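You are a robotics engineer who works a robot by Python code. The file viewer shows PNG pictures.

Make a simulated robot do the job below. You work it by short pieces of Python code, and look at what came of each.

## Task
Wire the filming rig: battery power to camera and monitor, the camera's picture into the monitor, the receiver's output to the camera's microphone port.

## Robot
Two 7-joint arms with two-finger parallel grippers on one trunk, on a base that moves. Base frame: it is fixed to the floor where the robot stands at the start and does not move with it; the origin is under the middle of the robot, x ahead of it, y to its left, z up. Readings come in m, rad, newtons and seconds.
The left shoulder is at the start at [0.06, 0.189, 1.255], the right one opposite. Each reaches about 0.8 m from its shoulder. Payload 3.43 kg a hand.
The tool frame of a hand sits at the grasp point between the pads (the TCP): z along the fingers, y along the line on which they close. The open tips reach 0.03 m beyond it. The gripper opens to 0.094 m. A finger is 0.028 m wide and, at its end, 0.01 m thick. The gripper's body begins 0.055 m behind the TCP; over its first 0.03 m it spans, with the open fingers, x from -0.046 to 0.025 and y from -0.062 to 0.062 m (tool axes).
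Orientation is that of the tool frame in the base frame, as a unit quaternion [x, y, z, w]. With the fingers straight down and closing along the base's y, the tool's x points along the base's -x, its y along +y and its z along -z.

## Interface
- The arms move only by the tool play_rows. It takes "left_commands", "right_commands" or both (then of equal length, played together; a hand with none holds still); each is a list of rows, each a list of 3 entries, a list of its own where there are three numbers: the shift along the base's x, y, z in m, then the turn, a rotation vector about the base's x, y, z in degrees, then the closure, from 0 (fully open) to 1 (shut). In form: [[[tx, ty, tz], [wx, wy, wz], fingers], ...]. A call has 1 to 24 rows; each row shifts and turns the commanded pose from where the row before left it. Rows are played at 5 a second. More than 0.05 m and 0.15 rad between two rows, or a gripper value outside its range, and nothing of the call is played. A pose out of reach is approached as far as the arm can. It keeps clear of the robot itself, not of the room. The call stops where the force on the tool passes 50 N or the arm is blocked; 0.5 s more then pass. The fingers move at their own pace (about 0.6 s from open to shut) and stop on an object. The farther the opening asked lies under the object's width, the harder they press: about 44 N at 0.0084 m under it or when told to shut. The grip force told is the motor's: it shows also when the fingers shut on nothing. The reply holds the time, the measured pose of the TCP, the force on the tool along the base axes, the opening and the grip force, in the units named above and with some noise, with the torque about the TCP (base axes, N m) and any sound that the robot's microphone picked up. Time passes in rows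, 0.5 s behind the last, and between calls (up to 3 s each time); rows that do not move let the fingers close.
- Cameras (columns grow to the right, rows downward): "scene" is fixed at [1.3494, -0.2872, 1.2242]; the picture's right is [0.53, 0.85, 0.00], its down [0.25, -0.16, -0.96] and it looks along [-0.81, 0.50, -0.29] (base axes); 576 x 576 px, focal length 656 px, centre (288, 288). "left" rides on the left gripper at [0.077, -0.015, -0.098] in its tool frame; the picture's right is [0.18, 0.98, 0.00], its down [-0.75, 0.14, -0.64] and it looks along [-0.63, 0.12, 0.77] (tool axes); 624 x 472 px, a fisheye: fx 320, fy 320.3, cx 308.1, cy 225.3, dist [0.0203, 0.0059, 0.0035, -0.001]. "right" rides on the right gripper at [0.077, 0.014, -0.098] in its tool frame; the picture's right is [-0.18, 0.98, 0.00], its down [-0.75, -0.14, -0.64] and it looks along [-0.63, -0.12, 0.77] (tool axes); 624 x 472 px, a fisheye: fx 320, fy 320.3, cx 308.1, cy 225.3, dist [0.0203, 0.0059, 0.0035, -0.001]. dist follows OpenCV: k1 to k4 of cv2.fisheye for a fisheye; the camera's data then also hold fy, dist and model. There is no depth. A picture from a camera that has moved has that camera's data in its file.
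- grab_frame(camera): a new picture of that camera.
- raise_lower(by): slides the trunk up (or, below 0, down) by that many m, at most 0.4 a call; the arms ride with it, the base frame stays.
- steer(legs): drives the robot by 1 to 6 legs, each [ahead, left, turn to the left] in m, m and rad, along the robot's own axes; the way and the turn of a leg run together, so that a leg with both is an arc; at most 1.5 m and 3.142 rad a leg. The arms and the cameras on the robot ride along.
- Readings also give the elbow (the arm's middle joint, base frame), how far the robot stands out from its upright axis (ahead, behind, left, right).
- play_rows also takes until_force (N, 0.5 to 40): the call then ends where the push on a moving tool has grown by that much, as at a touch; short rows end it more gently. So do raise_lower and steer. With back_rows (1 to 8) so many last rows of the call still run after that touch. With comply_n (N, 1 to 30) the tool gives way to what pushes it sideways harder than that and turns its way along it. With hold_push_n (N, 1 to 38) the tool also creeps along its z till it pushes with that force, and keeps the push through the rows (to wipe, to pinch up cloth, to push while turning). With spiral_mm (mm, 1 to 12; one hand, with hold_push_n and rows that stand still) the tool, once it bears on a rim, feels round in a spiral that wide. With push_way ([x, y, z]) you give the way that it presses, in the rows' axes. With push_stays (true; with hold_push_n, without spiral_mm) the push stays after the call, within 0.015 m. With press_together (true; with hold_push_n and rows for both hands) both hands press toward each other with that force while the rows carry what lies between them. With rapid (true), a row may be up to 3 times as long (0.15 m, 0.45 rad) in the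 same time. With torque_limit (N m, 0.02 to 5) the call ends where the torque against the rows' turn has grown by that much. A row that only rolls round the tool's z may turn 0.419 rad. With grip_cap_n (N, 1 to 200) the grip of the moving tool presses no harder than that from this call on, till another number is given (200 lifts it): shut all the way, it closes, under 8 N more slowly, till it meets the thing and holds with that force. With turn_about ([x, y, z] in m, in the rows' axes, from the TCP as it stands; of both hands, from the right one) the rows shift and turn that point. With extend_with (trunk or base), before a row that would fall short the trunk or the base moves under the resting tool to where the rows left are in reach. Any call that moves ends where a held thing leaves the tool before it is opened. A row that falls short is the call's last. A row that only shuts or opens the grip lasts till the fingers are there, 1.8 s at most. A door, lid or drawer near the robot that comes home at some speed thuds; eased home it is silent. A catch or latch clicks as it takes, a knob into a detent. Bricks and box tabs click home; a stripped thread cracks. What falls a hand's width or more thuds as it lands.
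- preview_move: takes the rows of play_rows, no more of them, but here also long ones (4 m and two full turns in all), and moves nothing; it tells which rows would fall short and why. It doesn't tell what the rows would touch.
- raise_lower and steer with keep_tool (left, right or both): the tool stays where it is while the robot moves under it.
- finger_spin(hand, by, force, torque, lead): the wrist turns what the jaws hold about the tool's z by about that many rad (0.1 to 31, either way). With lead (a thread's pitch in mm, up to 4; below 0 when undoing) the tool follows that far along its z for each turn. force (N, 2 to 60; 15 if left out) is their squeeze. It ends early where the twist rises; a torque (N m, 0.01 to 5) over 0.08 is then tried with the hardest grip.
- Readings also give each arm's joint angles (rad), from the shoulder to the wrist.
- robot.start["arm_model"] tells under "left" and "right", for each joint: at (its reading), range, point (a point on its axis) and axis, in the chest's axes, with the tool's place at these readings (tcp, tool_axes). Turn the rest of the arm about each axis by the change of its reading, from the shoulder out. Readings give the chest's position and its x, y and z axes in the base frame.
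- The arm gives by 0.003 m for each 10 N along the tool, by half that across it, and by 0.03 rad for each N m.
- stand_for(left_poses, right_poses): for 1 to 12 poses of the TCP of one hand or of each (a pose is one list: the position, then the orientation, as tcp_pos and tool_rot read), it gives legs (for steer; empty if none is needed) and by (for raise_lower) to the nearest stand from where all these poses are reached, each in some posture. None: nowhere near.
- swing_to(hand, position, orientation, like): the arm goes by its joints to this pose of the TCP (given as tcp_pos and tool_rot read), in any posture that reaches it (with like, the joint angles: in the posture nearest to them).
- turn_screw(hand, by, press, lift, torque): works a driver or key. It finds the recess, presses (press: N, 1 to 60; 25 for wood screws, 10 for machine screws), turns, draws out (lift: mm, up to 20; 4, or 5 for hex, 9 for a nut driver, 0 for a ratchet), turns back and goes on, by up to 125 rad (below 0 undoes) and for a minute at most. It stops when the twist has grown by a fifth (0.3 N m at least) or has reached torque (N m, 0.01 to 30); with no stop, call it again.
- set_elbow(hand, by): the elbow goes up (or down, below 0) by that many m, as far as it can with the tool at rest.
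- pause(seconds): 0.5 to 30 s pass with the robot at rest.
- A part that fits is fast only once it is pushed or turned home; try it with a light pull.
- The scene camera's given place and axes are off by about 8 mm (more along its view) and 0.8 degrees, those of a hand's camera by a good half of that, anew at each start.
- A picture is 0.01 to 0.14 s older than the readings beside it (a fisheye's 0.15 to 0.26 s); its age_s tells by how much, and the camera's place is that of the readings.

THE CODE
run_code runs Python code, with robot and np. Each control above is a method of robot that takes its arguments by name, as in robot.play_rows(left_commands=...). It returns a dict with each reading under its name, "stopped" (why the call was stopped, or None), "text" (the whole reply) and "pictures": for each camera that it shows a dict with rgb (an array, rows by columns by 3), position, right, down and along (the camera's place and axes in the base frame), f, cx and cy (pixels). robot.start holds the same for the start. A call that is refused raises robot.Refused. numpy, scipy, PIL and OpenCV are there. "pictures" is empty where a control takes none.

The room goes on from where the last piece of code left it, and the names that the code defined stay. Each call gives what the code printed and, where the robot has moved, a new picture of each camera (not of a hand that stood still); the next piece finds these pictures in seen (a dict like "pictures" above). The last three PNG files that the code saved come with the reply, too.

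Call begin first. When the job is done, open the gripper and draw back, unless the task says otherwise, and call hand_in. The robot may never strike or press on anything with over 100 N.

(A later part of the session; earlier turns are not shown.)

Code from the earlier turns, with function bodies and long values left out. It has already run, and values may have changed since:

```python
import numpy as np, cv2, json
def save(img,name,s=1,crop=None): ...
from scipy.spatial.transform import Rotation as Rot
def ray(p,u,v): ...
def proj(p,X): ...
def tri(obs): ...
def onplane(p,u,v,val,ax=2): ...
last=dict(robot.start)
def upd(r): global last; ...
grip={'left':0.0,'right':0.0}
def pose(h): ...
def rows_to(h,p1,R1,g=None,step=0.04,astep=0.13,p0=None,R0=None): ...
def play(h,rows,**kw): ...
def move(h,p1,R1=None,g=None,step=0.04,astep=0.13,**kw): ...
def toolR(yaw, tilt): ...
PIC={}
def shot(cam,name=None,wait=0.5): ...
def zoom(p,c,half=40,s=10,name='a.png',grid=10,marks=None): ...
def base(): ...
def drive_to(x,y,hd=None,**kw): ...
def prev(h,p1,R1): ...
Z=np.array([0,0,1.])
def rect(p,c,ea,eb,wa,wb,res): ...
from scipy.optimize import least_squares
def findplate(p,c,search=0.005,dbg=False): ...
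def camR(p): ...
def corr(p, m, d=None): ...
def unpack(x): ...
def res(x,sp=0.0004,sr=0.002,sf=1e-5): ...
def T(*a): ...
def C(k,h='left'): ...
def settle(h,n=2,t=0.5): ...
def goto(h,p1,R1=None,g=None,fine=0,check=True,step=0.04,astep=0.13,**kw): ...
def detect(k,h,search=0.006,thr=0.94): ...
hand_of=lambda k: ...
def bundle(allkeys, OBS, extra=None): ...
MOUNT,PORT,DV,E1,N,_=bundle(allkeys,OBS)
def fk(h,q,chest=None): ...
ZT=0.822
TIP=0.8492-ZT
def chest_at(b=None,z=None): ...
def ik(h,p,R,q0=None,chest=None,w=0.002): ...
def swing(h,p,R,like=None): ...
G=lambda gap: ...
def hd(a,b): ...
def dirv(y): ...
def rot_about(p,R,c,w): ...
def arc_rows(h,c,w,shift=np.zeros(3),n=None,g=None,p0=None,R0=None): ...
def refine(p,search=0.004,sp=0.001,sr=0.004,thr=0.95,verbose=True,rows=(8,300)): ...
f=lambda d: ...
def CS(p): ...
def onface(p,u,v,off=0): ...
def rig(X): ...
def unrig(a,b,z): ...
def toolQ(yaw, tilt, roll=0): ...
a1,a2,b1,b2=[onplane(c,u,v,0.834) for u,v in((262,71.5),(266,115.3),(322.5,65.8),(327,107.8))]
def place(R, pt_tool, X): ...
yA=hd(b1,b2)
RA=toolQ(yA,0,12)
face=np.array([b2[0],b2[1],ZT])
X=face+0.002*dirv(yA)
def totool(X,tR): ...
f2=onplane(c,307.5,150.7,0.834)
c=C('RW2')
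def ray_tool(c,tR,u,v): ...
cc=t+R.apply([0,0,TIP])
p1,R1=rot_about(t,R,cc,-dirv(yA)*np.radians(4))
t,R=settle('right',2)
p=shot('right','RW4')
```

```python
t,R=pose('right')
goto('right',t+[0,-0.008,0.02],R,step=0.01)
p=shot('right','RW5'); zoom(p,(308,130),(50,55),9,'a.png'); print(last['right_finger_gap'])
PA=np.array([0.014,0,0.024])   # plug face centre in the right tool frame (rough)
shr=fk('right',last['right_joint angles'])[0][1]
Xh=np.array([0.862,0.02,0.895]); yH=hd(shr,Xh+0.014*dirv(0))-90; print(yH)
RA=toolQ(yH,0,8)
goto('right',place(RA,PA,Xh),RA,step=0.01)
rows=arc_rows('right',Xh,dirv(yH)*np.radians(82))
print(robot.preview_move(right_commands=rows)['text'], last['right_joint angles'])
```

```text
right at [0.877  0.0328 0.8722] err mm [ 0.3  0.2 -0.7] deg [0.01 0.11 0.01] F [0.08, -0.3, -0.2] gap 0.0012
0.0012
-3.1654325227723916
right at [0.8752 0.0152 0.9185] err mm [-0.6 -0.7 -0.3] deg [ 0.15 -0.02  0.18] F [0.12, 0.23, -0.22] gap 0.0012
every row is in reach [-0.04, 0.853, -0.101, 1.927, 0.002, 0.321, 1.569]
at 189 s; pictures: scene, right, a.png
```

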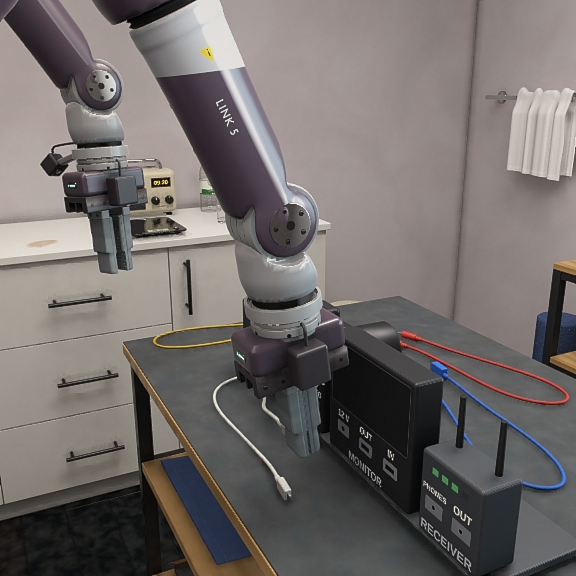

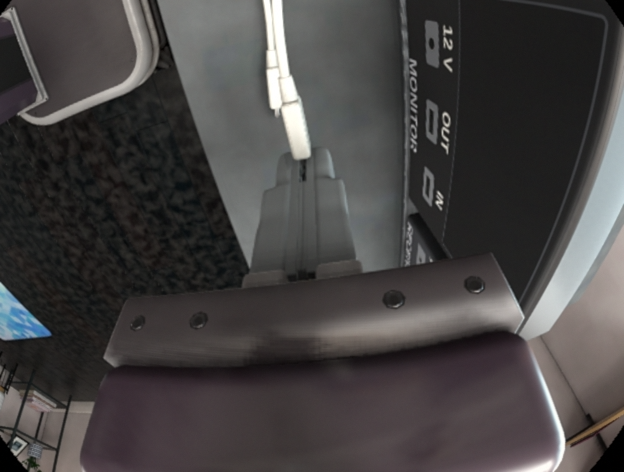

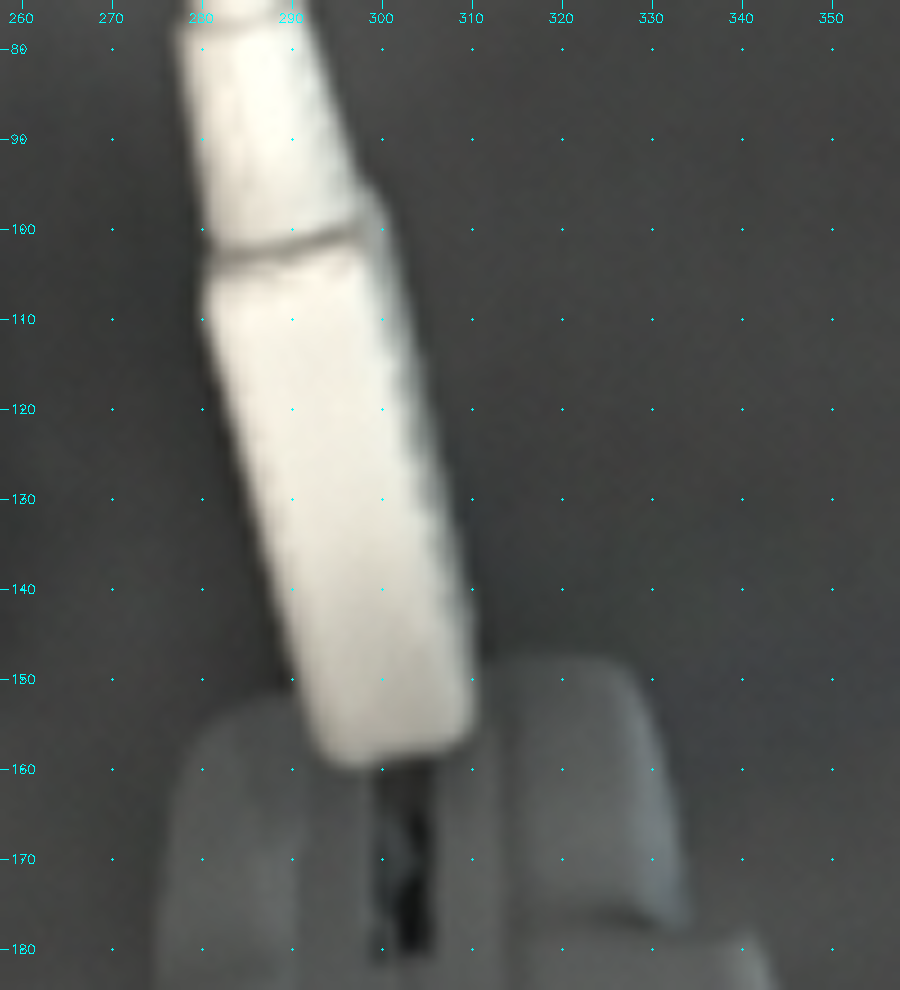

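```python
play('right',rows); tA,RAm=settle('right',3); print(tA,last['right_joint angles'])
Xf=tA+RAm.apply(PA); print('face',Xf)
TH=25
# plug frame in the inserting hand's tool frame: face centre and axis
def inhand(th,front=0.004,up=0.0):
    a=np.array([-np.cos(np.radians(th)),0,np.sin(np.radians(th))]); u=np.array([-np.sin(np.radians(th)),0,-np.cos(np.radians(th))])
    return np.array([-0.014,0,TIP])+front*a+up*u,a,u
PB,aB,uB=inhand(TH)
RB=toolQ(yH,TH); print(RB.apply(aB),RB.apply(uB),PB)
play('left',[[[0,0,0],[0,0,0],G(0.04)]])
goto('left',place(RB,PB,Xf+[-0.04,0,0.09]),RB)
goto('left',place(RB,PB,Xf+[-0.012,0,0.035]),RB)
print(last['left_joint angles'])
p=shot('left','H0'); zoom(p,(308,140),(70,60),7,'a.png')
p=shot('right','RH0',0); zoom(p,(308,130),(70,60),7,'b.png')
```

```text
[ 0.8747 -0.006   0.8936] [-0.038, 1.136, 0.618, 1.831, -0.003, -2.014, 1.571]
face [0.862  0.0187 0.8936]
[ 0.9985 -0.0552  0.    ] [-0. -0.  1.] [-0.0176  0.      0.0289]
left at [0.794  0.0189 1.0026] err mm [ 0.1 -1.3  0.3] deg [0.11 0.15 0.02] F [0.09, 0.38, 0.08] gap 0.0402
left at [0.8209 0.0208 0.9473] err mm [-1.   0.6 -0. ] deg [-0.14 -0.18  0.08] F [0.17, -0.24, -0.06] gap 0.0402
[-0.468, 0.841, 0.197, 1.351, 0.675, 0.641, -1.59]
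at 199 s; pictures: scene, right, left, a.png, b.png
```

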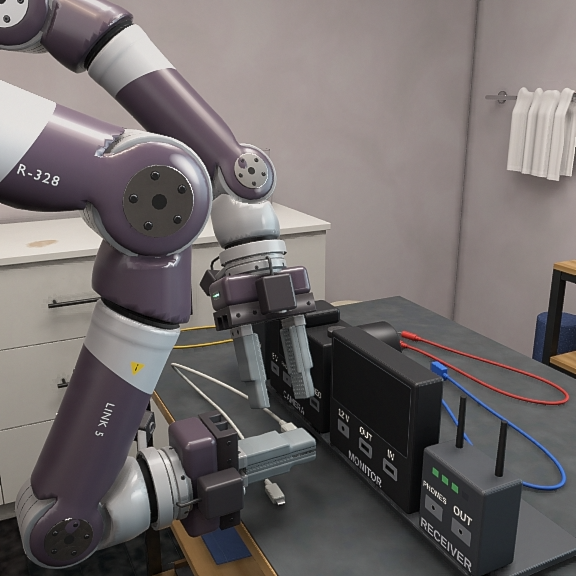

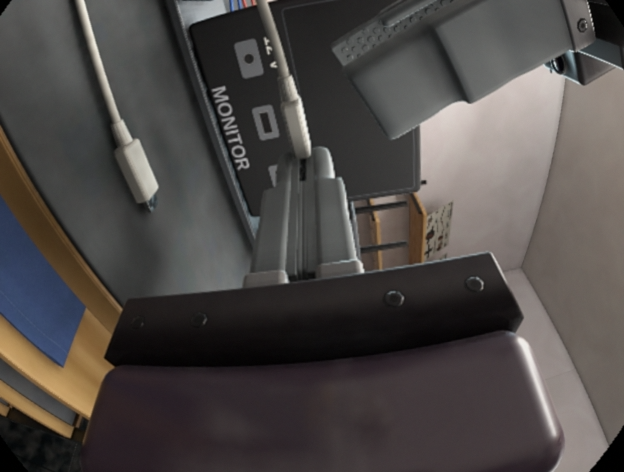

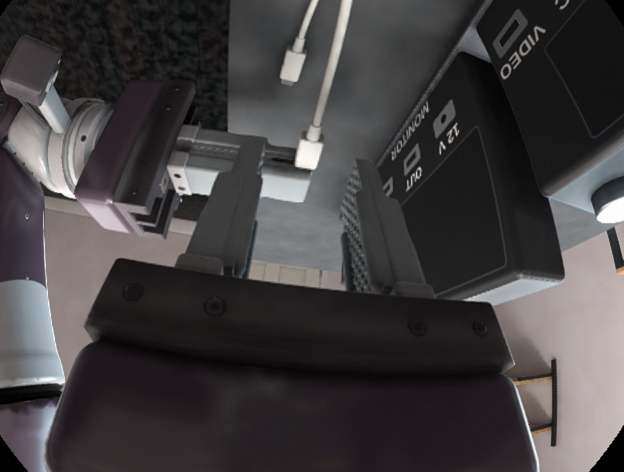

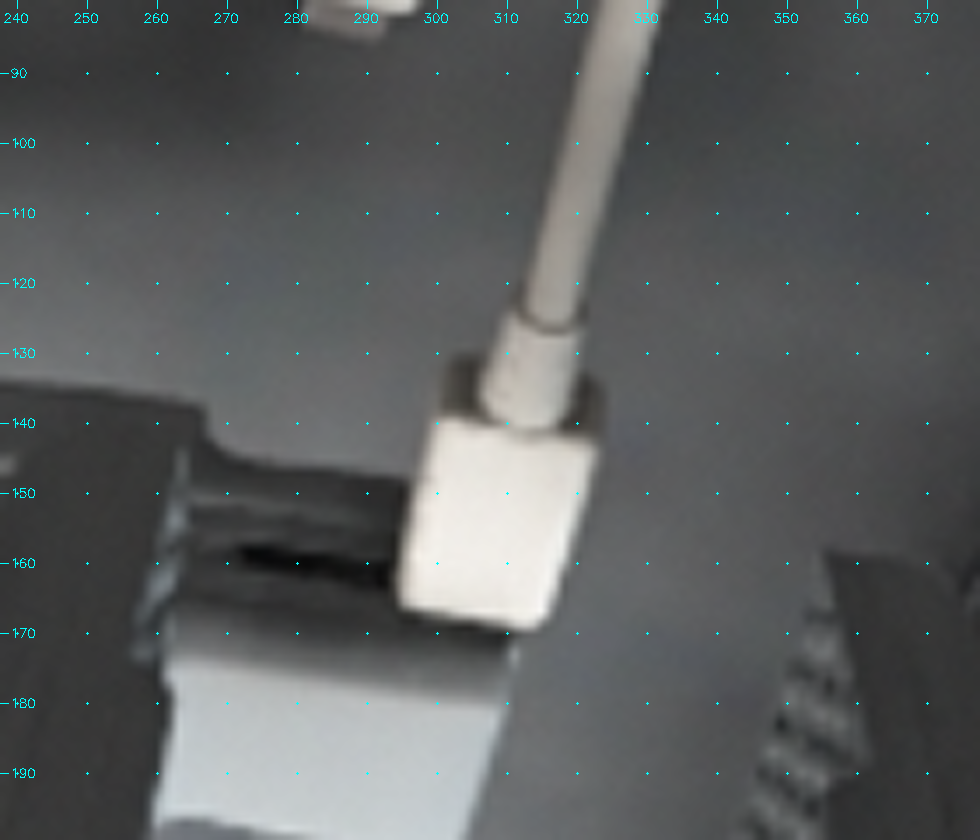

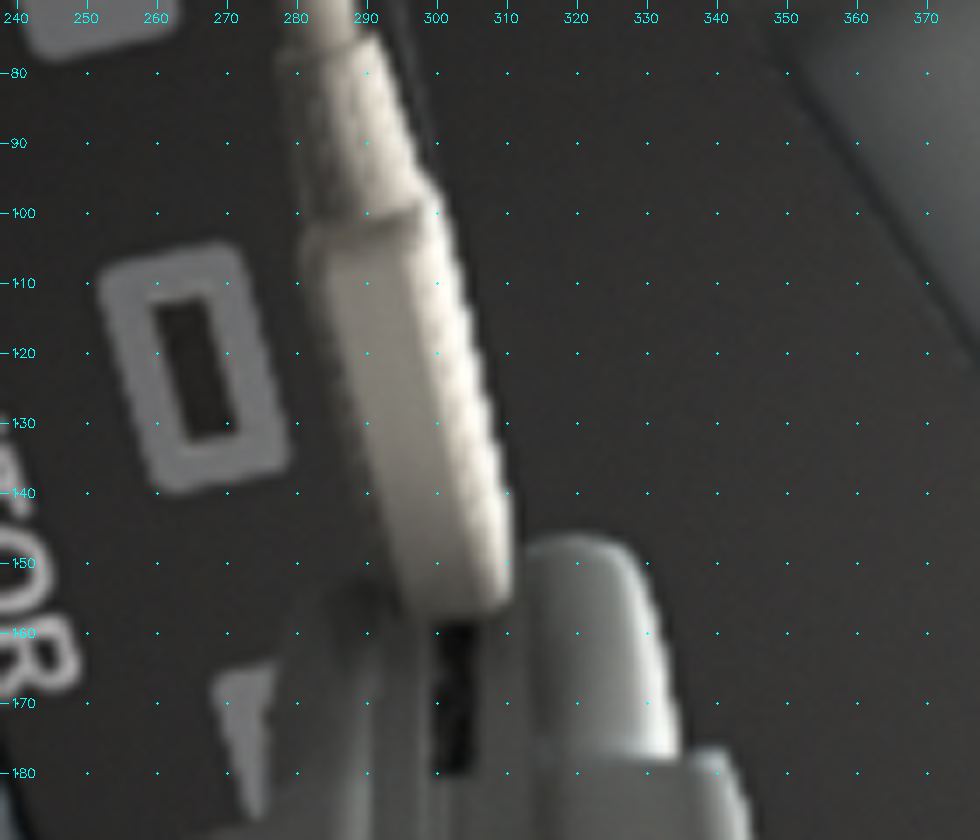

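```python
PL={'usb':dict(L=0.026,W=0.012,T=0.007,tl=0.007,tw=0.0083,tt=0.0025)}
def boxlines(x0,x1,w,t):
    cs=np.array([[x,y,z] for x in(x0,x1) for y in(-w/2,w/2) for z in(-t/2,t/2)])
    E=[(0,1),(1,3),(3,2),(2,0),(4,5),(5,7),(7,6),(6,4),(0,4),(1,5),(2,6),(3,7)]
    return [cs[[i,j]] for i,j in E]
def pluglines(kind):
    m=PL[kind]
    if 'D' in m:
        out=[]; th=np.linspace(0,2*np.pi,25)
        for x,r in((-m['L'],m['D']/2),(0,m['D']/2),(0,m['td']/2),(m['tl'],m['td']/2)):
            out.append(np.c_[np.full(25,x),r*np.cos(th),r*np.sin(th)])
        out.append(np.array([[-m['L']-0.01,0,0],[m['tl']+0.003,0,0]]))
        return out
    return boxlines(-m['L'],0,m['W'],m['T'])+boxlines(0,m['tl'],m['tw'],m['tt'])
def overlay(c,X,Rp,kind,col=(255,0,255)):
    return [(proj(c,X+Rp.apply(l)),col) for l in pluglines(kind)]
def frame(a,u):
    a=np.array(a,float); a/=np.linalg.norm(a); u=np.array(u,float); u=u-a*(u@a); u/=np.linalg.norm(u)
    return Rot.from_matrix(np.array([a,np.cross(u,a),u]).T)
def fitpts(obs,X0,R0,sp=0.003,sr=0.05):
    # obs: (cam, model point, u, v)
    def f(x):
        Rp=R0*Rot.from_rotvec(x[3:]); 
        return np.concatenate([(proj(c,X0+x[:3]+Rp.apply(m))-[u,v])/0.6 for c,m,u,v in obs]+[x[:3]/sp,x[3:]/sr])
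    s=least_squares(f,np.zeros(6),x_scale=1e-3); print('res px',np.round(s.fun[:-6]*0.6,1))
    return X0+s.x[:3],R0*Rot.from_rotvec(s.x[3:])
cl=refine(C('H0'),rows=(8,260)); cr=refine(C('RH0'),rows=(8,260))
R0=frame(dirv(yH),Z)
obs=[(cl,[0,0.006,0.0035],315,170.2),(cl,[0,-0.006,0.0035],293.5,166.5),(cl,[-0.026,0.006,0.0035],323.7,142.7),(cl,[-0.026,-0.006,0.0035],299.3,138.8),
     (cr,[0,-0.006,0.0035],311,157),(cr,[0,-0.006,-0.0035],293,160),(cr,[-0.026,-0.006,-0.0035],280,104.5),(cr,[-0.026,-0.006,0.0035],298.5,101)]
Xp,Rp=fitpts(obs,Xf,R0)
print(Xp,Xp-Xf,Rp.as_euler('ZYX',degrees=True))
zoom(PIC['H0'],(308,150),(40,35),10,'a.png',marks=overlay(cl,Xp,Rp,'usb'))
zoom(PIC['RH0'],(300,130),(40,45),10,'b.png',marks=overlay(cr,Xp,Rp,'usb'))
print('plug1',onplane(cl,289,81,0.829),onplane(cl,296,52,0.829))
```

```text
refine ['CVID', 'M12', 'MOUT'] d mm [ 1.04  0.6  -0.45] deg [0.04 0.01 0.02] rms 0.02
refine ['M12', 'MOUT'] d mm [0.22 1.29 0.93] deg [ 0.22 -0.05  0.06] rms 0.05
res px [-0.7 -0.4  0.7 -0.  -0.9 -0.1  0.8 -0.1 -1.   0.2  1.2 -0.1  0.7 -0.1 -0.5  0.1]
[0.8633 0.0204 0.8953] [0.0013 0.0018 0.0017] [-2.4722  0.057   0.6534]
plug1 [0.8586 0.0027 0.829 ] [0.8328 0.0054 0.829 ]
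at 199 s; pictures: a.png, b.png
```

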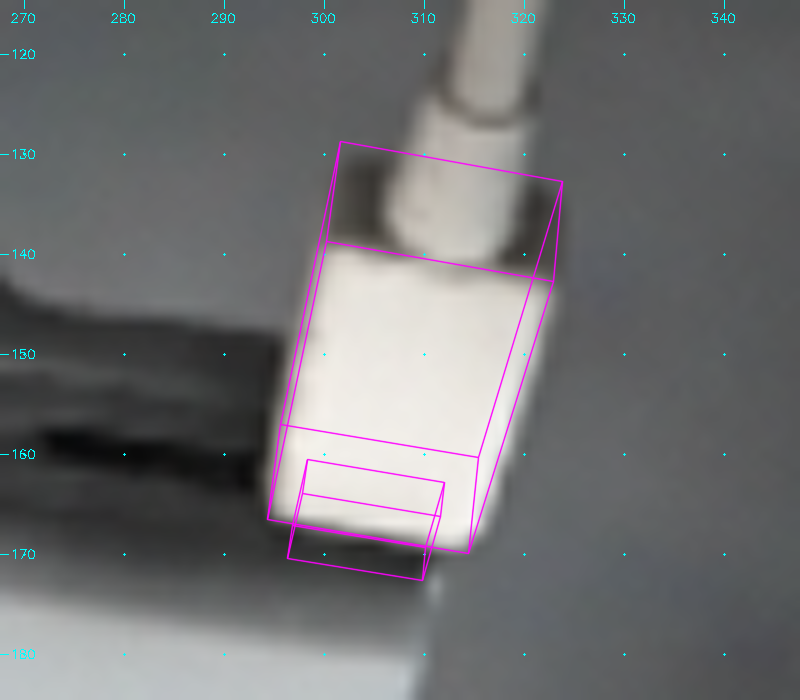

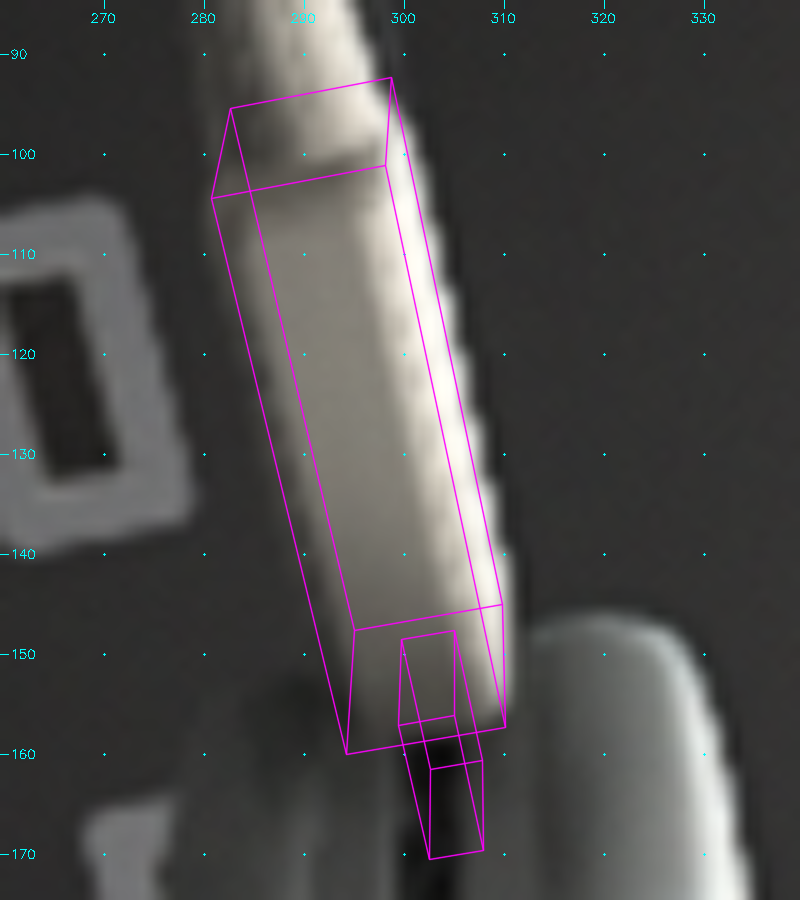

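```python
def RB_for(Rp,th):
    _,a,u=inhand(th); return Rp*frame(a,u).inv()
dL=cl['d'][:3]
RB=RB_for(Rp,TH)
play('left',[[[0,0,0],[0,0,0],G(0.024)]]*2)
goto('left',place(RB,PB,Xp-dL+Rp.apply([-0.006,0,0.008])),RB,step=0.01,fine=1)
goto('left',place(RB,PB,Xp-dL),RB,step=0.004,fine=2)
p=shot('left','H1'); cl=refine(C('H1'),rows=(8,260)); zoom(p,(308,170),(60,60),8,'a.png',marks=overlay(cl,Xp,Rp,'usb'))
p=shot('right','RH1',0); cr=refine(C('RH1'),rows=(8,260)); zoom(p,(308,130),(70,60),7,'b.png',marks=overlay(cr,Xp,Rp,'usb'))
print(last['right_mean force'],last['left_mean force'])
```

```text
left at [0.8284 0.0213 0.9232] err mm [0.2 0.3 0.7] deg [0.41 0.24 0.36] F [-0.03, 0.02, -0.26] gap 0.0244
left at [0.8349 0.0227 0.9158] err mm [0.8 1.9 1.3] deg [0.18 0.35 0.31] F [-0.1, -0.02, 0.12] gap 0.0244
refine ['CVID', 'M12', 'MOUT'] d mm [1.25 0.52 0.49] deg [ 0.1  -0.02  0.02] rms 0.04
refine ['M12'] d mm [-0.14  0.23  1.15] deg [ 0.22 -0.03  0.04] rms 0.01
[0.11, -0.21, -0.14] [0.14, 0.02, 0.15]
at 212 s; pictures: scene, left, a.png, b.png
```

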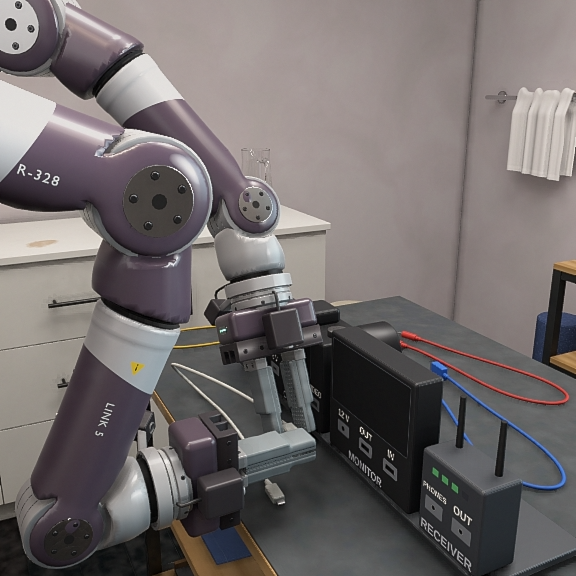

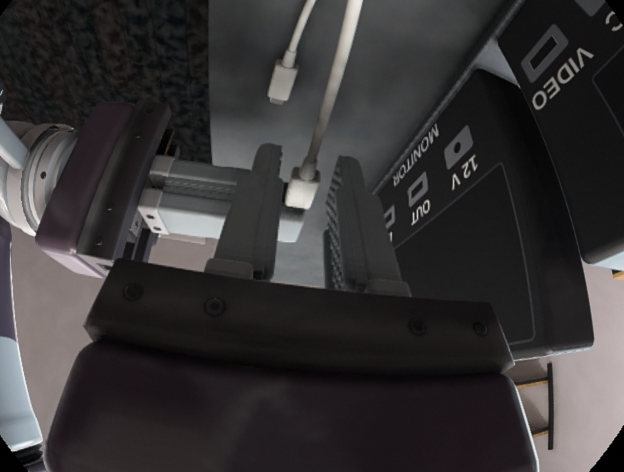

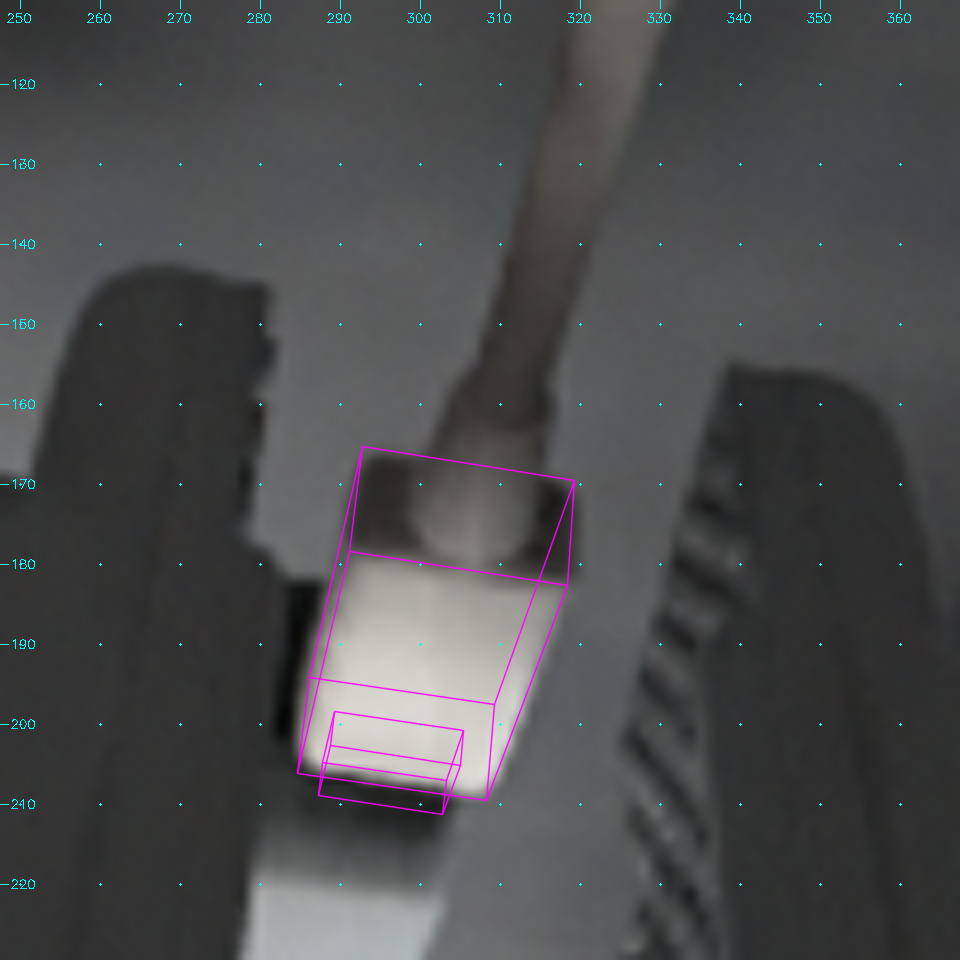

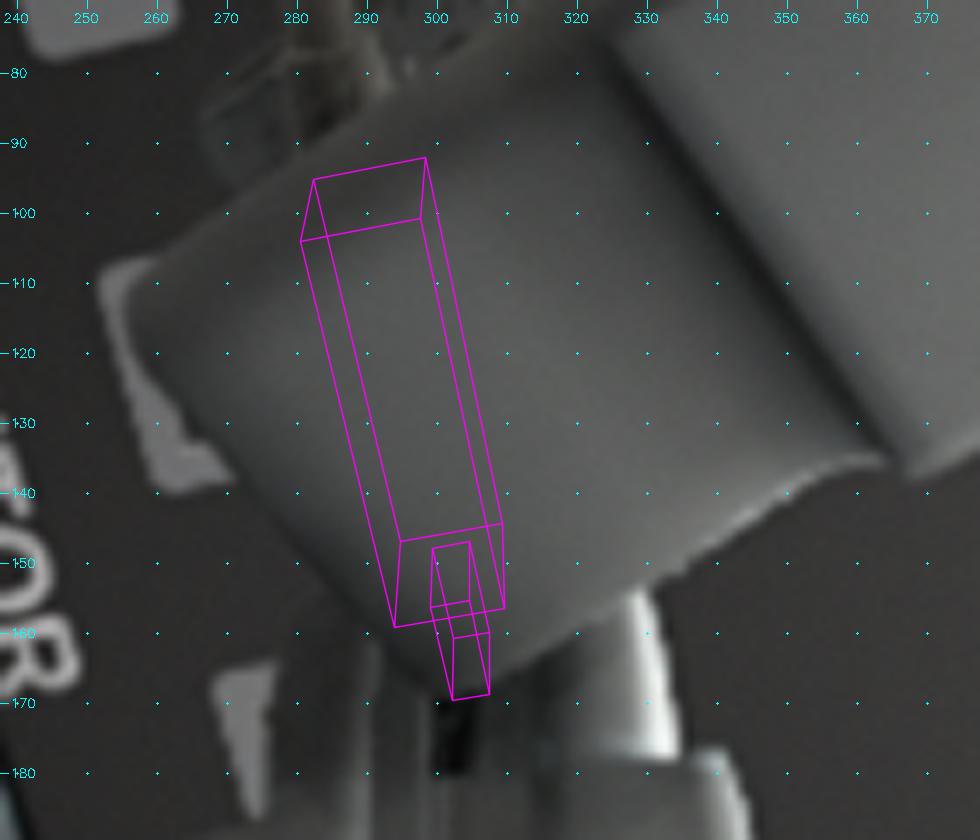

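```python
def rd(h,n=4):
    ps=[]
    for i in range(n):
        upd(robot.pause(seconds=0.5)); ps.append(np.r_[pose(h)[0],np.degrees((pose(h)[1]*RB.inv()).as_rotvec())*1e-3])
    return np.mean(ps,0),np.std(ps,0)
p0,sd=rd('left'); print(p0*1000,sd*1000)
for dy in (0,0,-0.0005,-0.0005,-0.0005,-0.0005,-0.0005,-0.0005,0.0005,0.0005,0.0005):
    play('left',[[[0,dy,0],[0,0,0],grip['left']]])
    p1,sd=rd('left',3); print(dy*1000,np.round((p1-p0)*1000,2),np.round(sd[:3]*1000,2),last['left_joint angles'],last['chest position'])
```

```text
[834.9     22.65   915.75     0.1849   0.3536   0.3115] [0.   0.05 0.05 0.   0.   0.  ]
0 [-0.    0.05  0.02  0.    0.    0.  ] [0.   0.   0.05] [-0.496, 0.916, 0.211, 1.297, 0.689, 0.578, -1.58] [0.6596, -0.4609, 1.1506]
0 [-0.    0.05  0.05  0.    0.    0.  ] [0. 0. 0.] [-0.496, 0.916, 0.211, 1.297, 0.689, 0.578, -1.58] [0.6596, -0.4609, 1.1506]
-0.5 [-0.    0.02  0.05  0.    0.    0.  ] [0.   0.05 0.  ] [-0.496, 0.916, 0.211, 1.297, 0.689, 0.578, -1.58] [0.6596, -0.4609, 1.1506]
-0.5 [-0.    0.05  0.02  0.    0.    0.  ] [0.   0.   0.05] [-0.496, 0.916, 0.211, 1.297, 0.689, 0.578, -1.58] [0.6596, -0.4609, 1.1506]
-0.5 [-1.4  -0.85 -0.55  0.    0.    0.  ] [0. 0. 0.] [-0.496, 0.915, 0.215, 1.3, 0.691, 0.574, -1.583] [0.6596, -0.4609, 1.1506]
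-0.5 [-1.8  -2.08 -0.98  0.    0.    0.  ] [0.14 0.05 0.05] [-0.497, 0.911, 0.215, 1.304, 0.693, 0.572, -1.585] [0.6596, -0.4609, 1.1506]
-0.5 [-1.4  -3.65 -0.75  0.    0.    0.  ] [0. 0. 0.] [-0.497, 0.909, 0.218, 1.306, 0.695, 0.571, -1.587] [0.6596, -0.4609, 1.1506]
-0.5 [-1.4  -3.65 -0.75  0.    0.    0.  ] [0. 0. 0.] [-0.497, 0.909, 0.218, 1.306, 0.695, 0.571, -1.587] [0.6596, -0.4609, 1.1506]
0.5 [ 0.23 -3.15 -2.15  0.    0.    0.  ] [0.05 0.   0.  ] [-0.497, 0.909, 0.216, 1.306, 0.695, 0.571, -1.585] [0.6596, -0.4609, 1.1506]
0.5 [ 0.5  -3.05 -2.15  0.    0.    0.  ] [0. 0. 0.] [-0.499, 0.911, 0.216, 1.304, 0.695, 0.572, -1.585] [0.6596, -0.4609, 1.1506]
0.5 [-1.5  -0.75 -1.25  0.    0.    0.  ] [0. 0. 0.] [-0.497, 0.913, 0.216, 1.302, 0.693, 0.572, -1.583] [0.6596, -0.4609, 1.1506]
at 235 s; pictures: scene
```

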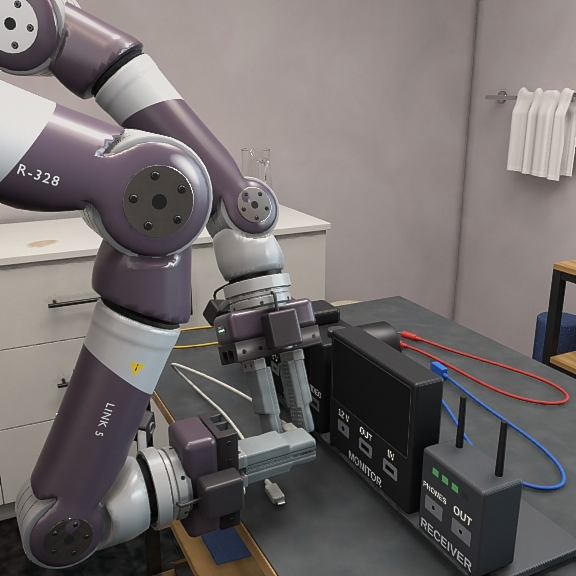

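```python
def camtool(h):
    # nominal camera pose in the tool frame, averaged over the stored pictures
    ps=[];Rs=[]
    for k,p in PIC.items():
        if 'tcp' in p and hand_of(k)==h and not k.startswith('S'):
            t,R=p['tcp']; ps.append(R.inv().apply(p['position']-t)); Rs.append((R.inv()*Rot.from_matrix(camR(p))).as_quat())
    print(h,len(ps),np.mean(ps,0)*1000,np.std(ps,0)*1000,np.degrees((Rot.from_quat(Rs)*Rot.from_quat(Rs).mean().inv()).as_rotvec().std(0)))
    return np.mean(ps,0),Rot.from_quat(Rs).mean()
CT={}
for h in('left','right'):
    pc,Rc=camtool(h); mm=MOUNT[h]; CT[h]=(pc+Rc.apply(mm[:3]),Rc*Rot.from_rotvec(mm[3:]))
def toolpose(c,h):
    Rt=Rot.from_matrix(camR(c))*CT[h][1].inv(); return c['position']-Rt.apply(CT[h][0]),Rt
ref=None
for dy in (0,0,-0.0005,-0.0005,-0.0005,-0.0005,0.0005,0.0005,0.0005,0.0005,-0.0005,-0.0005):
    if dy: play('left',[[[0,dy,0],[0,0,0],grip['left']]])
    p=shot('left',None,0.7); c0=C(p); c=refine(c0,verbose=False,rows=(8,260))
    a=toolpose(c0,'left')[0]; b=toolpose(c,'left')[0]; t=pose('left')[0]
    if ref is None: ref=b
    print(dy*1000,'reading',np.round((t-ref)*1000,2),'picture',np.round((a-ref)*1000,2),'refined',np.round((b-ref)*1000,2))
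```

```text
left 24 [ 77.0116 -14.7702 -98.8471] [0.8813 0.7346 0.9497] [0.1034 0.0614 0.0924]
right 14 [ 76.4667  14.2463 -98.082 ] [0.9384 0.9542 1.0496] [0.0925 0.1008 0.103 ]
0 reading [-1.98  0.4   0.3 ] picture [-1.03 -1.26 -0.34] refined [0. 0. 0.]
0 reading [-1.98  0.4   0.2 ] picture [-1.03 -1.26 -0.34] refined [-0.01  0.01 -0.01]
-0.5 reading [-0.58 -1.1  -0.6 ] picture [-0.77 -1.27  1.13] refined [-0.17 -0.74  0.26]
-0.5 reading [-0.58 -1.1  -0.6 ] picture [-0.77 -1.27  1.13] refined [-0.17 -0.76  0.28]
-0.5 reading [-1.38 -2.3   1.2 ] picture [-0.72 -1.85  0.68] refined [-0.5  -1.45  0.21]
-0.5 reading [-1.38 -2.3   1.2 ] picture [-0.72 -1.84  0.68] refined [-0.51 -1.42  0.22]
0.5 reading [-1.08 -2.2   1.2 ] picture [-0.52 -1.75  0.68] refined [-0.24 -1.32  0.2 ]
0.5 reading [-2.78 -0.3  -0.2 ] picture [-1.38 -0.56  0.58] refined [-0.37  0.08  0.14]
0.5 reading [-2.08 -0.6   1.5 ] picture [-1.12  0.04  1.27] refined [-0.24  0.27  1.03]
0.5 reading [-2.08 -0.6   1.5 ] picture [-1.12  0.04  1.27] refined [-0.23  0.26  1.04]
-0.5 reading [-2.08 -0.6   1.5 ] picture [-1.12  0.04  1.27] refined [-0.23  0.27  1.04]
-0.5 reading [-1.38 -1.    0.2 ] picture [-2.07 -2.39  0.44] refined [ 0.34 -1.3   0.84]
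at 247 s; pictures: scene
```

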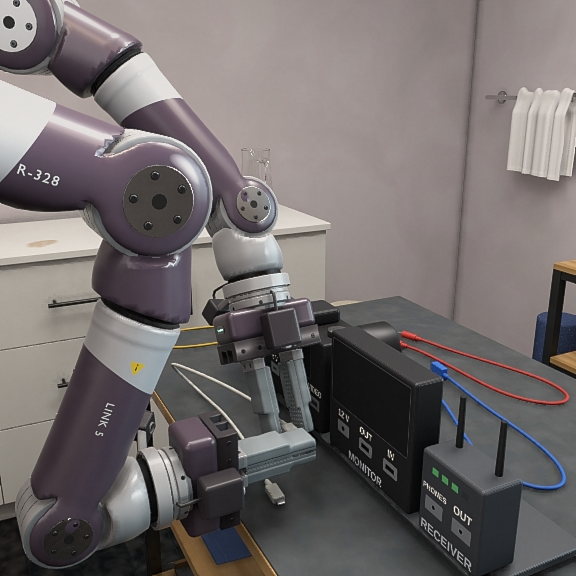

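```python
def vpose(h,name=None,wait=0.7,verbose=False,rows=(8,270)):
    p=shot(h,name,wait); c=refine(corr(p,MOUNT[h]),verbose=verbose,rows=rows)
    t,R=toolpose(c,h); return t,R,c
def nudge(h,d,w=(0,0,0),n=1,g=None,**kw):
    return play(h,[[(np.array(d,float)/n).tolist(),(np.degrees(np.array(w,float))/n).tolist(),grip[h] if g is None else g]]*n,**kw)
def servo(h,pt,X,Rt,tol=0.0006,it=4,rows=(8,270),gain=0.9):
    # bring the tool point pt to X (rig frame), by camera feedback
    for i in range(it+1):
        t,R,c=vpose(h,rows=rows); e=np.array(X)-(t+R.apply(pt)); w=(Rt*R.inv()).as_rotvec()
        print(' servo err mm',np.round(e*1000,2),'deg',np.round(np.degrees(w),2),'vis' if 'd' in c else 'NO PORTS')
        if (np.abs(e).max()<tol and np.linalg.norm(w)<0.009) or i==it: break
        if np.linalg.norm(w)<0.006: w=np.zeros(3)
        d=gain*e-np.cross(w,R.apply(pt))
        r=nudge(h,d,w,n=int(max(1,np.ceil(np.linalg.norm(d)/0.006),np.ceil(np.linalg.norm(w)/0.06))))
        if r['stopped']: break
    return t,R,c
t,R,c=servo('left',PB,Xp,RB)
print('plug in left tool',R.inv().apply(Xp-t),PB)
play('left',[[[0,0,0],[0,0,0],G(0.016)]]*2+[[[0,0,0],[0,0,0],1.0]]*3); settle('left',1)
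print(last['left_finger_gap'],last['left_grip_force'],last['left_mean force'],last['right_mean force'],last['right_finger_gap'])
t,R,c=vpose('left','H2'); zoom(PIC['H2'],(308,180),(45,45),10,'a.png',marks=overlay(c,Xp,Rp,'usb'))
```

```text
servo err mm [-0.41  0.87 -0.96] deg [-0.45 -0.34 -0.37] vis
 servo err mm [-0.09 -0.36  0.94] deg [ 0.43 -0.18  0.25] vis
 servo err mm [ 0.36 -0.78 -0.28] deg [ 0.16 -0.02  0.15] vis
 servo err mm [-0.25  0.52 -0.23] deg [ 0.17 -0.08  0.15] vis
plug in left tool [-0.0173  0.0005  0.029 ] [-0.0176  0.      0.0289]
0.0115 43.8 [0.98, 1.49, 0.28] [-0.84, -1.53, 0.01] 0.0012
at 254 s; pictures: scene, left, a.png
```

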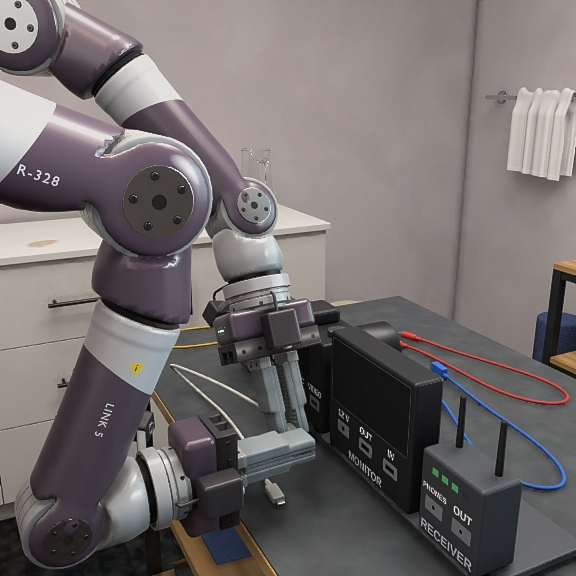

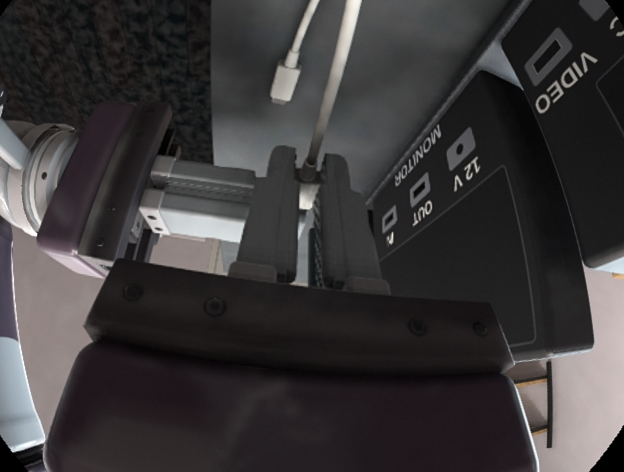

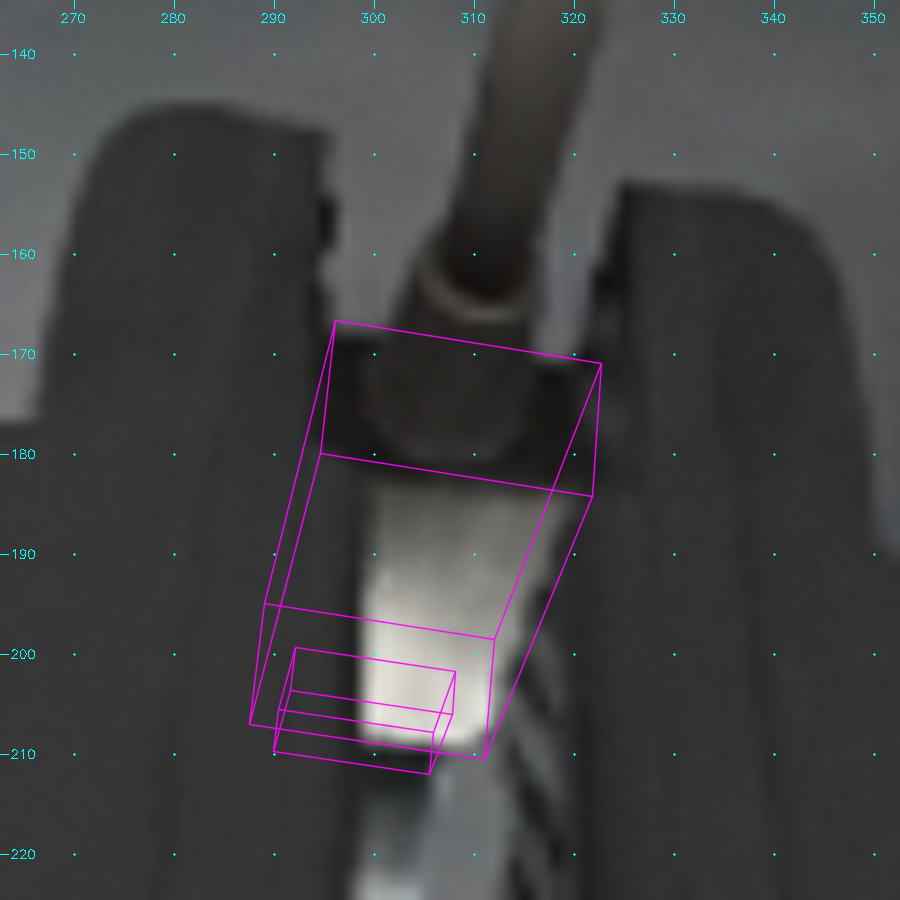

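```python
play('right',[[[0,0,0],[0,0,0],G(0.016)]]*3)
nudge('right',0.045*dirv(yH),n=5)
t,R=pose('right')
rows=arc_rows('right',Xp,Z*np.radians(20))
print(robot.preview_move(right_commands=rows)['text'])
tl,Rl,cl=vpose('left','H3',verbose=True); tr,Rr,cr=vpose('right','RH3',0,verbose=True)
Xq=tl+Rl.apply(PB); Rq=Rl*frame(aB,uB)
zoom(PIC['H3'],(308,190),(35,35),12,'a.png',marks=overlay(cl,Xq,Rq,'usb'))
zoom(PIC['RH3'],proj(cr,Xq),(45,40),10,'b.png',marks=overlay(cr,Xq,Rq,'usb'))
```

```text
every row is in reach
refine ['CVID', 'M12', 'MOUT', 'MIN'] d mm [ 1.27 -0.08 -0.1 ] deg [-0.01  0.01 -0.03] rms 0.02
refine ['MOUT', 'MIN'] d mm [0.2  0.11 1.14] deg [ 0.2  -0.09 -0.03] rms 0.01
at 258 s; pictures: scene, right, a.png, b.png
```

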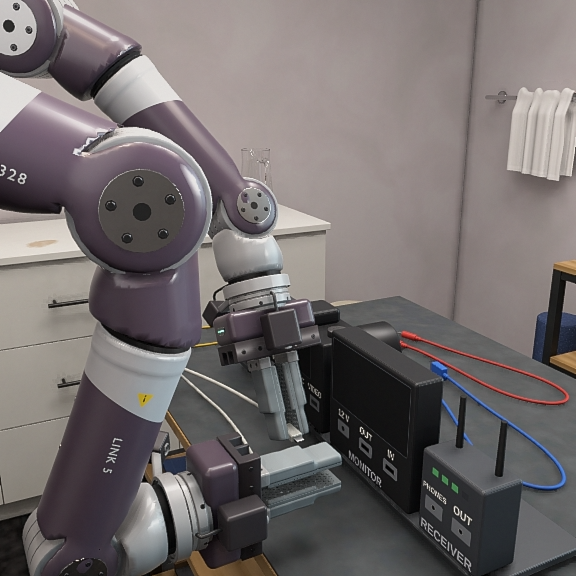

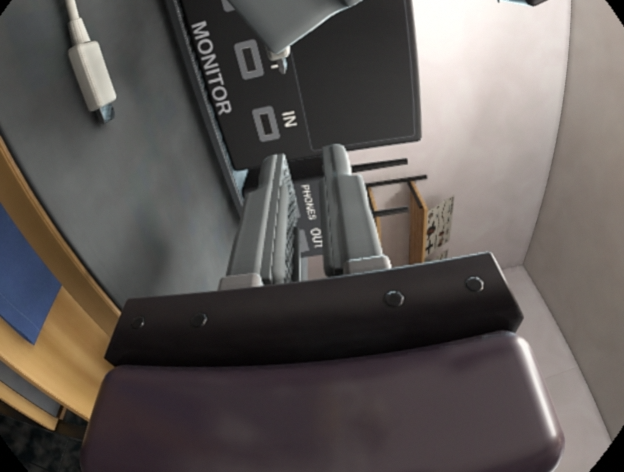

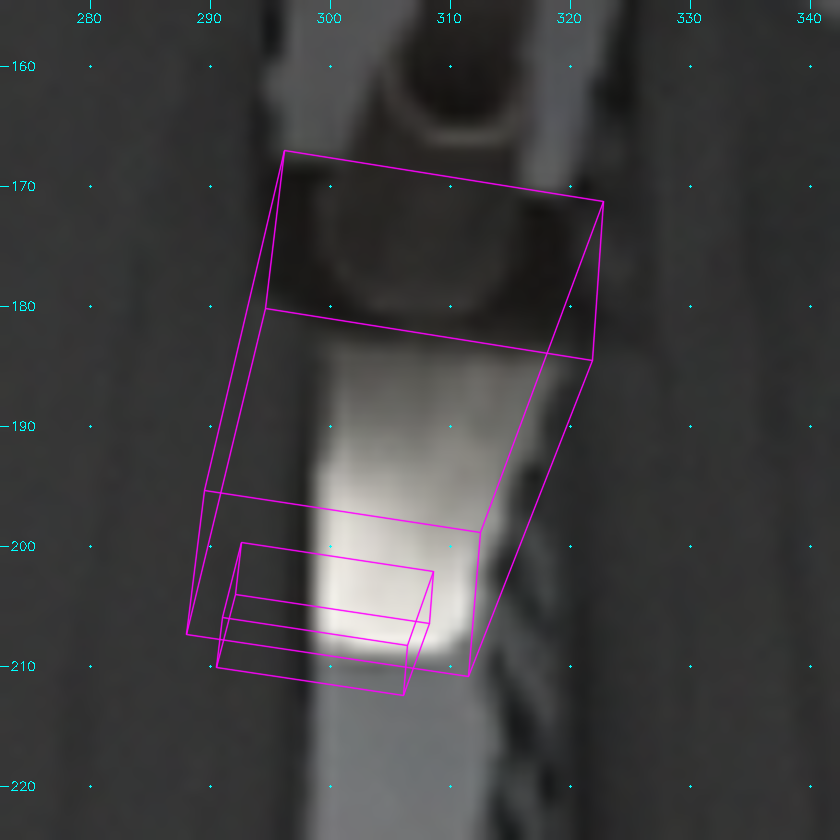

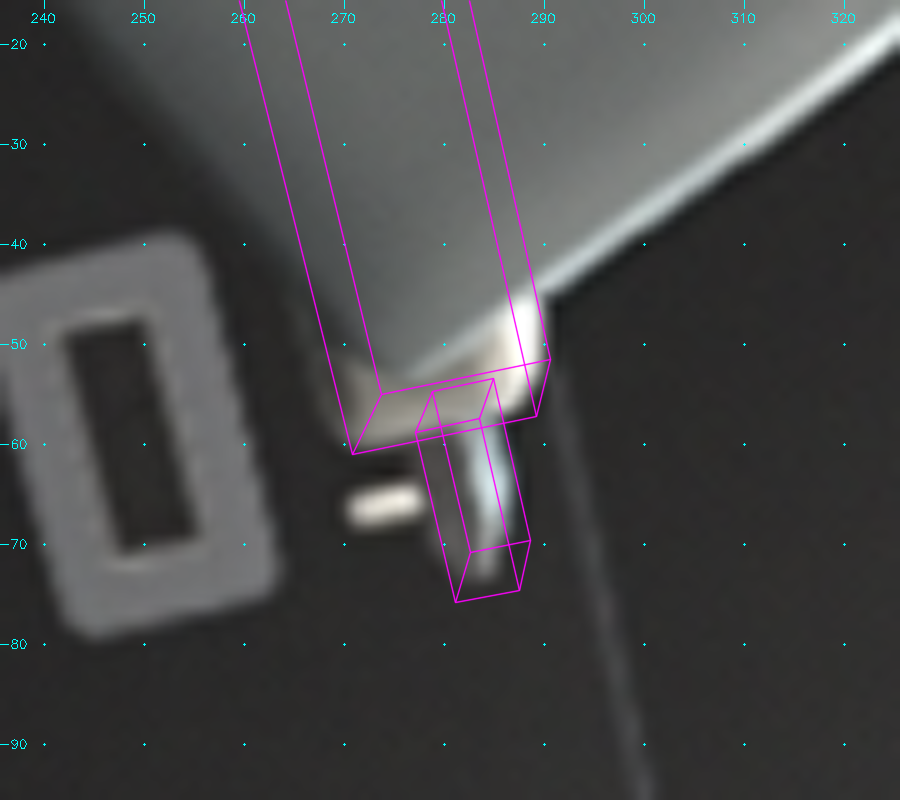

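```python
PBm=PB+0.0004*(-aB)+0.0003*(-uB)
nudge('right',[0.03,-0.01,0.03],n=3)
t,R=settle('right',1); shr=fk('right',last['right_joint angles'])[0][1]
cc=t+R.apply([0,0,0.024]); y3=hd(shr,cc)-90; print(y3)
goto('right',place(toolQ(y3,0,88),[0,0,0.024],cc),toolQ(y3,0,88))
rows=arc_rows('right',cc,-dirv(y3)*np.radians(83))
txt=robot.preview_move(right_commands=rows)['text']; print(txt)
if 'every' in txt: play('right',rows)
settle('right',1); print(last['right_joint angles'])
goto('right',[1.02,-0.05,0.99],toolQ(y3,0,0))
RB1=toolQ(-6,TH)
goto('left',place(RB1,PB,[0.79,0.04,0.905]),RB1,step=0.01)
```

```text
-12.874145983927164
right at [ 0.946  -0.0163  0.925 ] err mm [-0.2  0.3  0.5] deg [-0.2   0.04 -0.2 ] F [-0.32, -0.04, 0.02] gap 0.0159
every row is in reach
[0.131, 0.625, 0.199, 1.707, -0.009, 0.522, 1.58]
right at [ 1.0211 -0.0508  0.9898] err mm [ 1.1 -0.8 -0.2] deg [ 0.13  0.1  -0.1 ] F [0.29, -0.16, 0.2] gap 0.0159
left at [0.7622 0.0418 0.9247] err mm [ 0.2 -1.1  1. ] deg [-0.27  0.14 -0.17] F [0.04, -0.37, 0.09] gap 0.0115
at 269 s; pictures: scene, right, left
```

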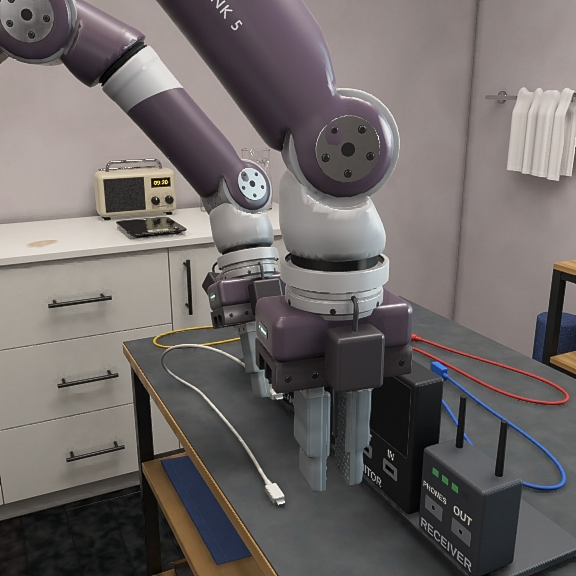

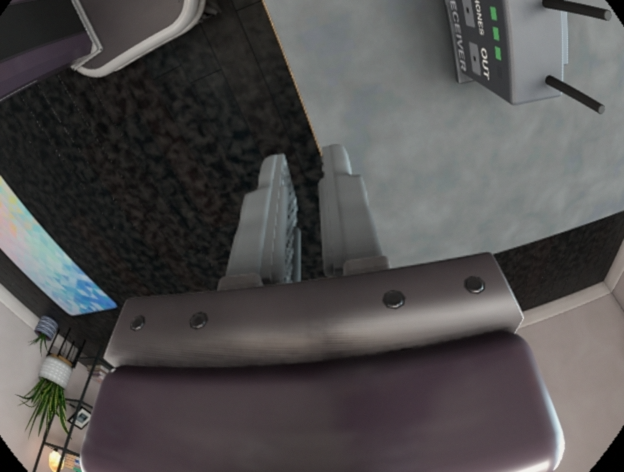

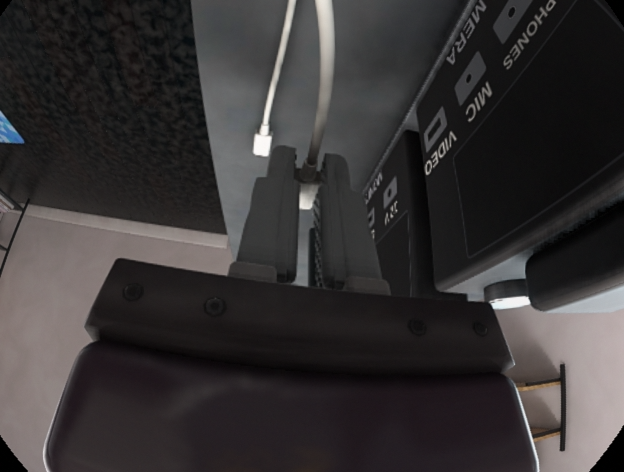

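```python
RB1=toolQ(-6,TH)
goto('left',place(RB1,PB,[0.66,0.052,0.912]),RB1,step=0.01)
print(last['left_joint angles'])
s=shot('scene'); save(s['rgb'],'a.png',2,(100,280,400,540))
goto('right',[0.90,-0.01,0.95],toolQ(-6,10),g=G(0.03))
goto('right',[0.85,0.0,0.885],toolQ(-6,20))
print(last['right_joint angles'])
t,R,c=vpose('right','RW6',verbose=True); zoom(PIC['RW6'],(295,110),(60,60),8,'b.png')
```

```text
left at [0.633  0.0561 0.9299] err mm [ 1.   1.2 -0.8] deg [ 0.17 -0.1  -0.07] F [0.52, 0.15, 0.0] gap 0.0115
[-0.059, 0.744, 0.328, 1.431, 0.686, 0.735, -2.063]
right at [ 0.8998 -0.0082  0.9491] err mm [-0.2  1.8 -0.9] deg [ 0.03 -0.22  0.25] F [-0.08, 0.3, -0.18] gap 0.0302
right at [ 0.8497 -0.0014  0.8867] err mm [-0.3 -1.4  1.7] deg [0.01 0.17 0.06] F [0.03, -0.05, 0.19] gap 0.0302
[-0.26, 0.806, 0.297, 1.55, -0.559, 0.661, 2.318]
refine ['M12', 'MOUT', 'MIN'] d mm [ 0.   -0.15  0.31] deg [ 0.   -0.07 -0.01] rms 0.01
at 278 s; pictures: scene, right, left, a.png, b.png
```

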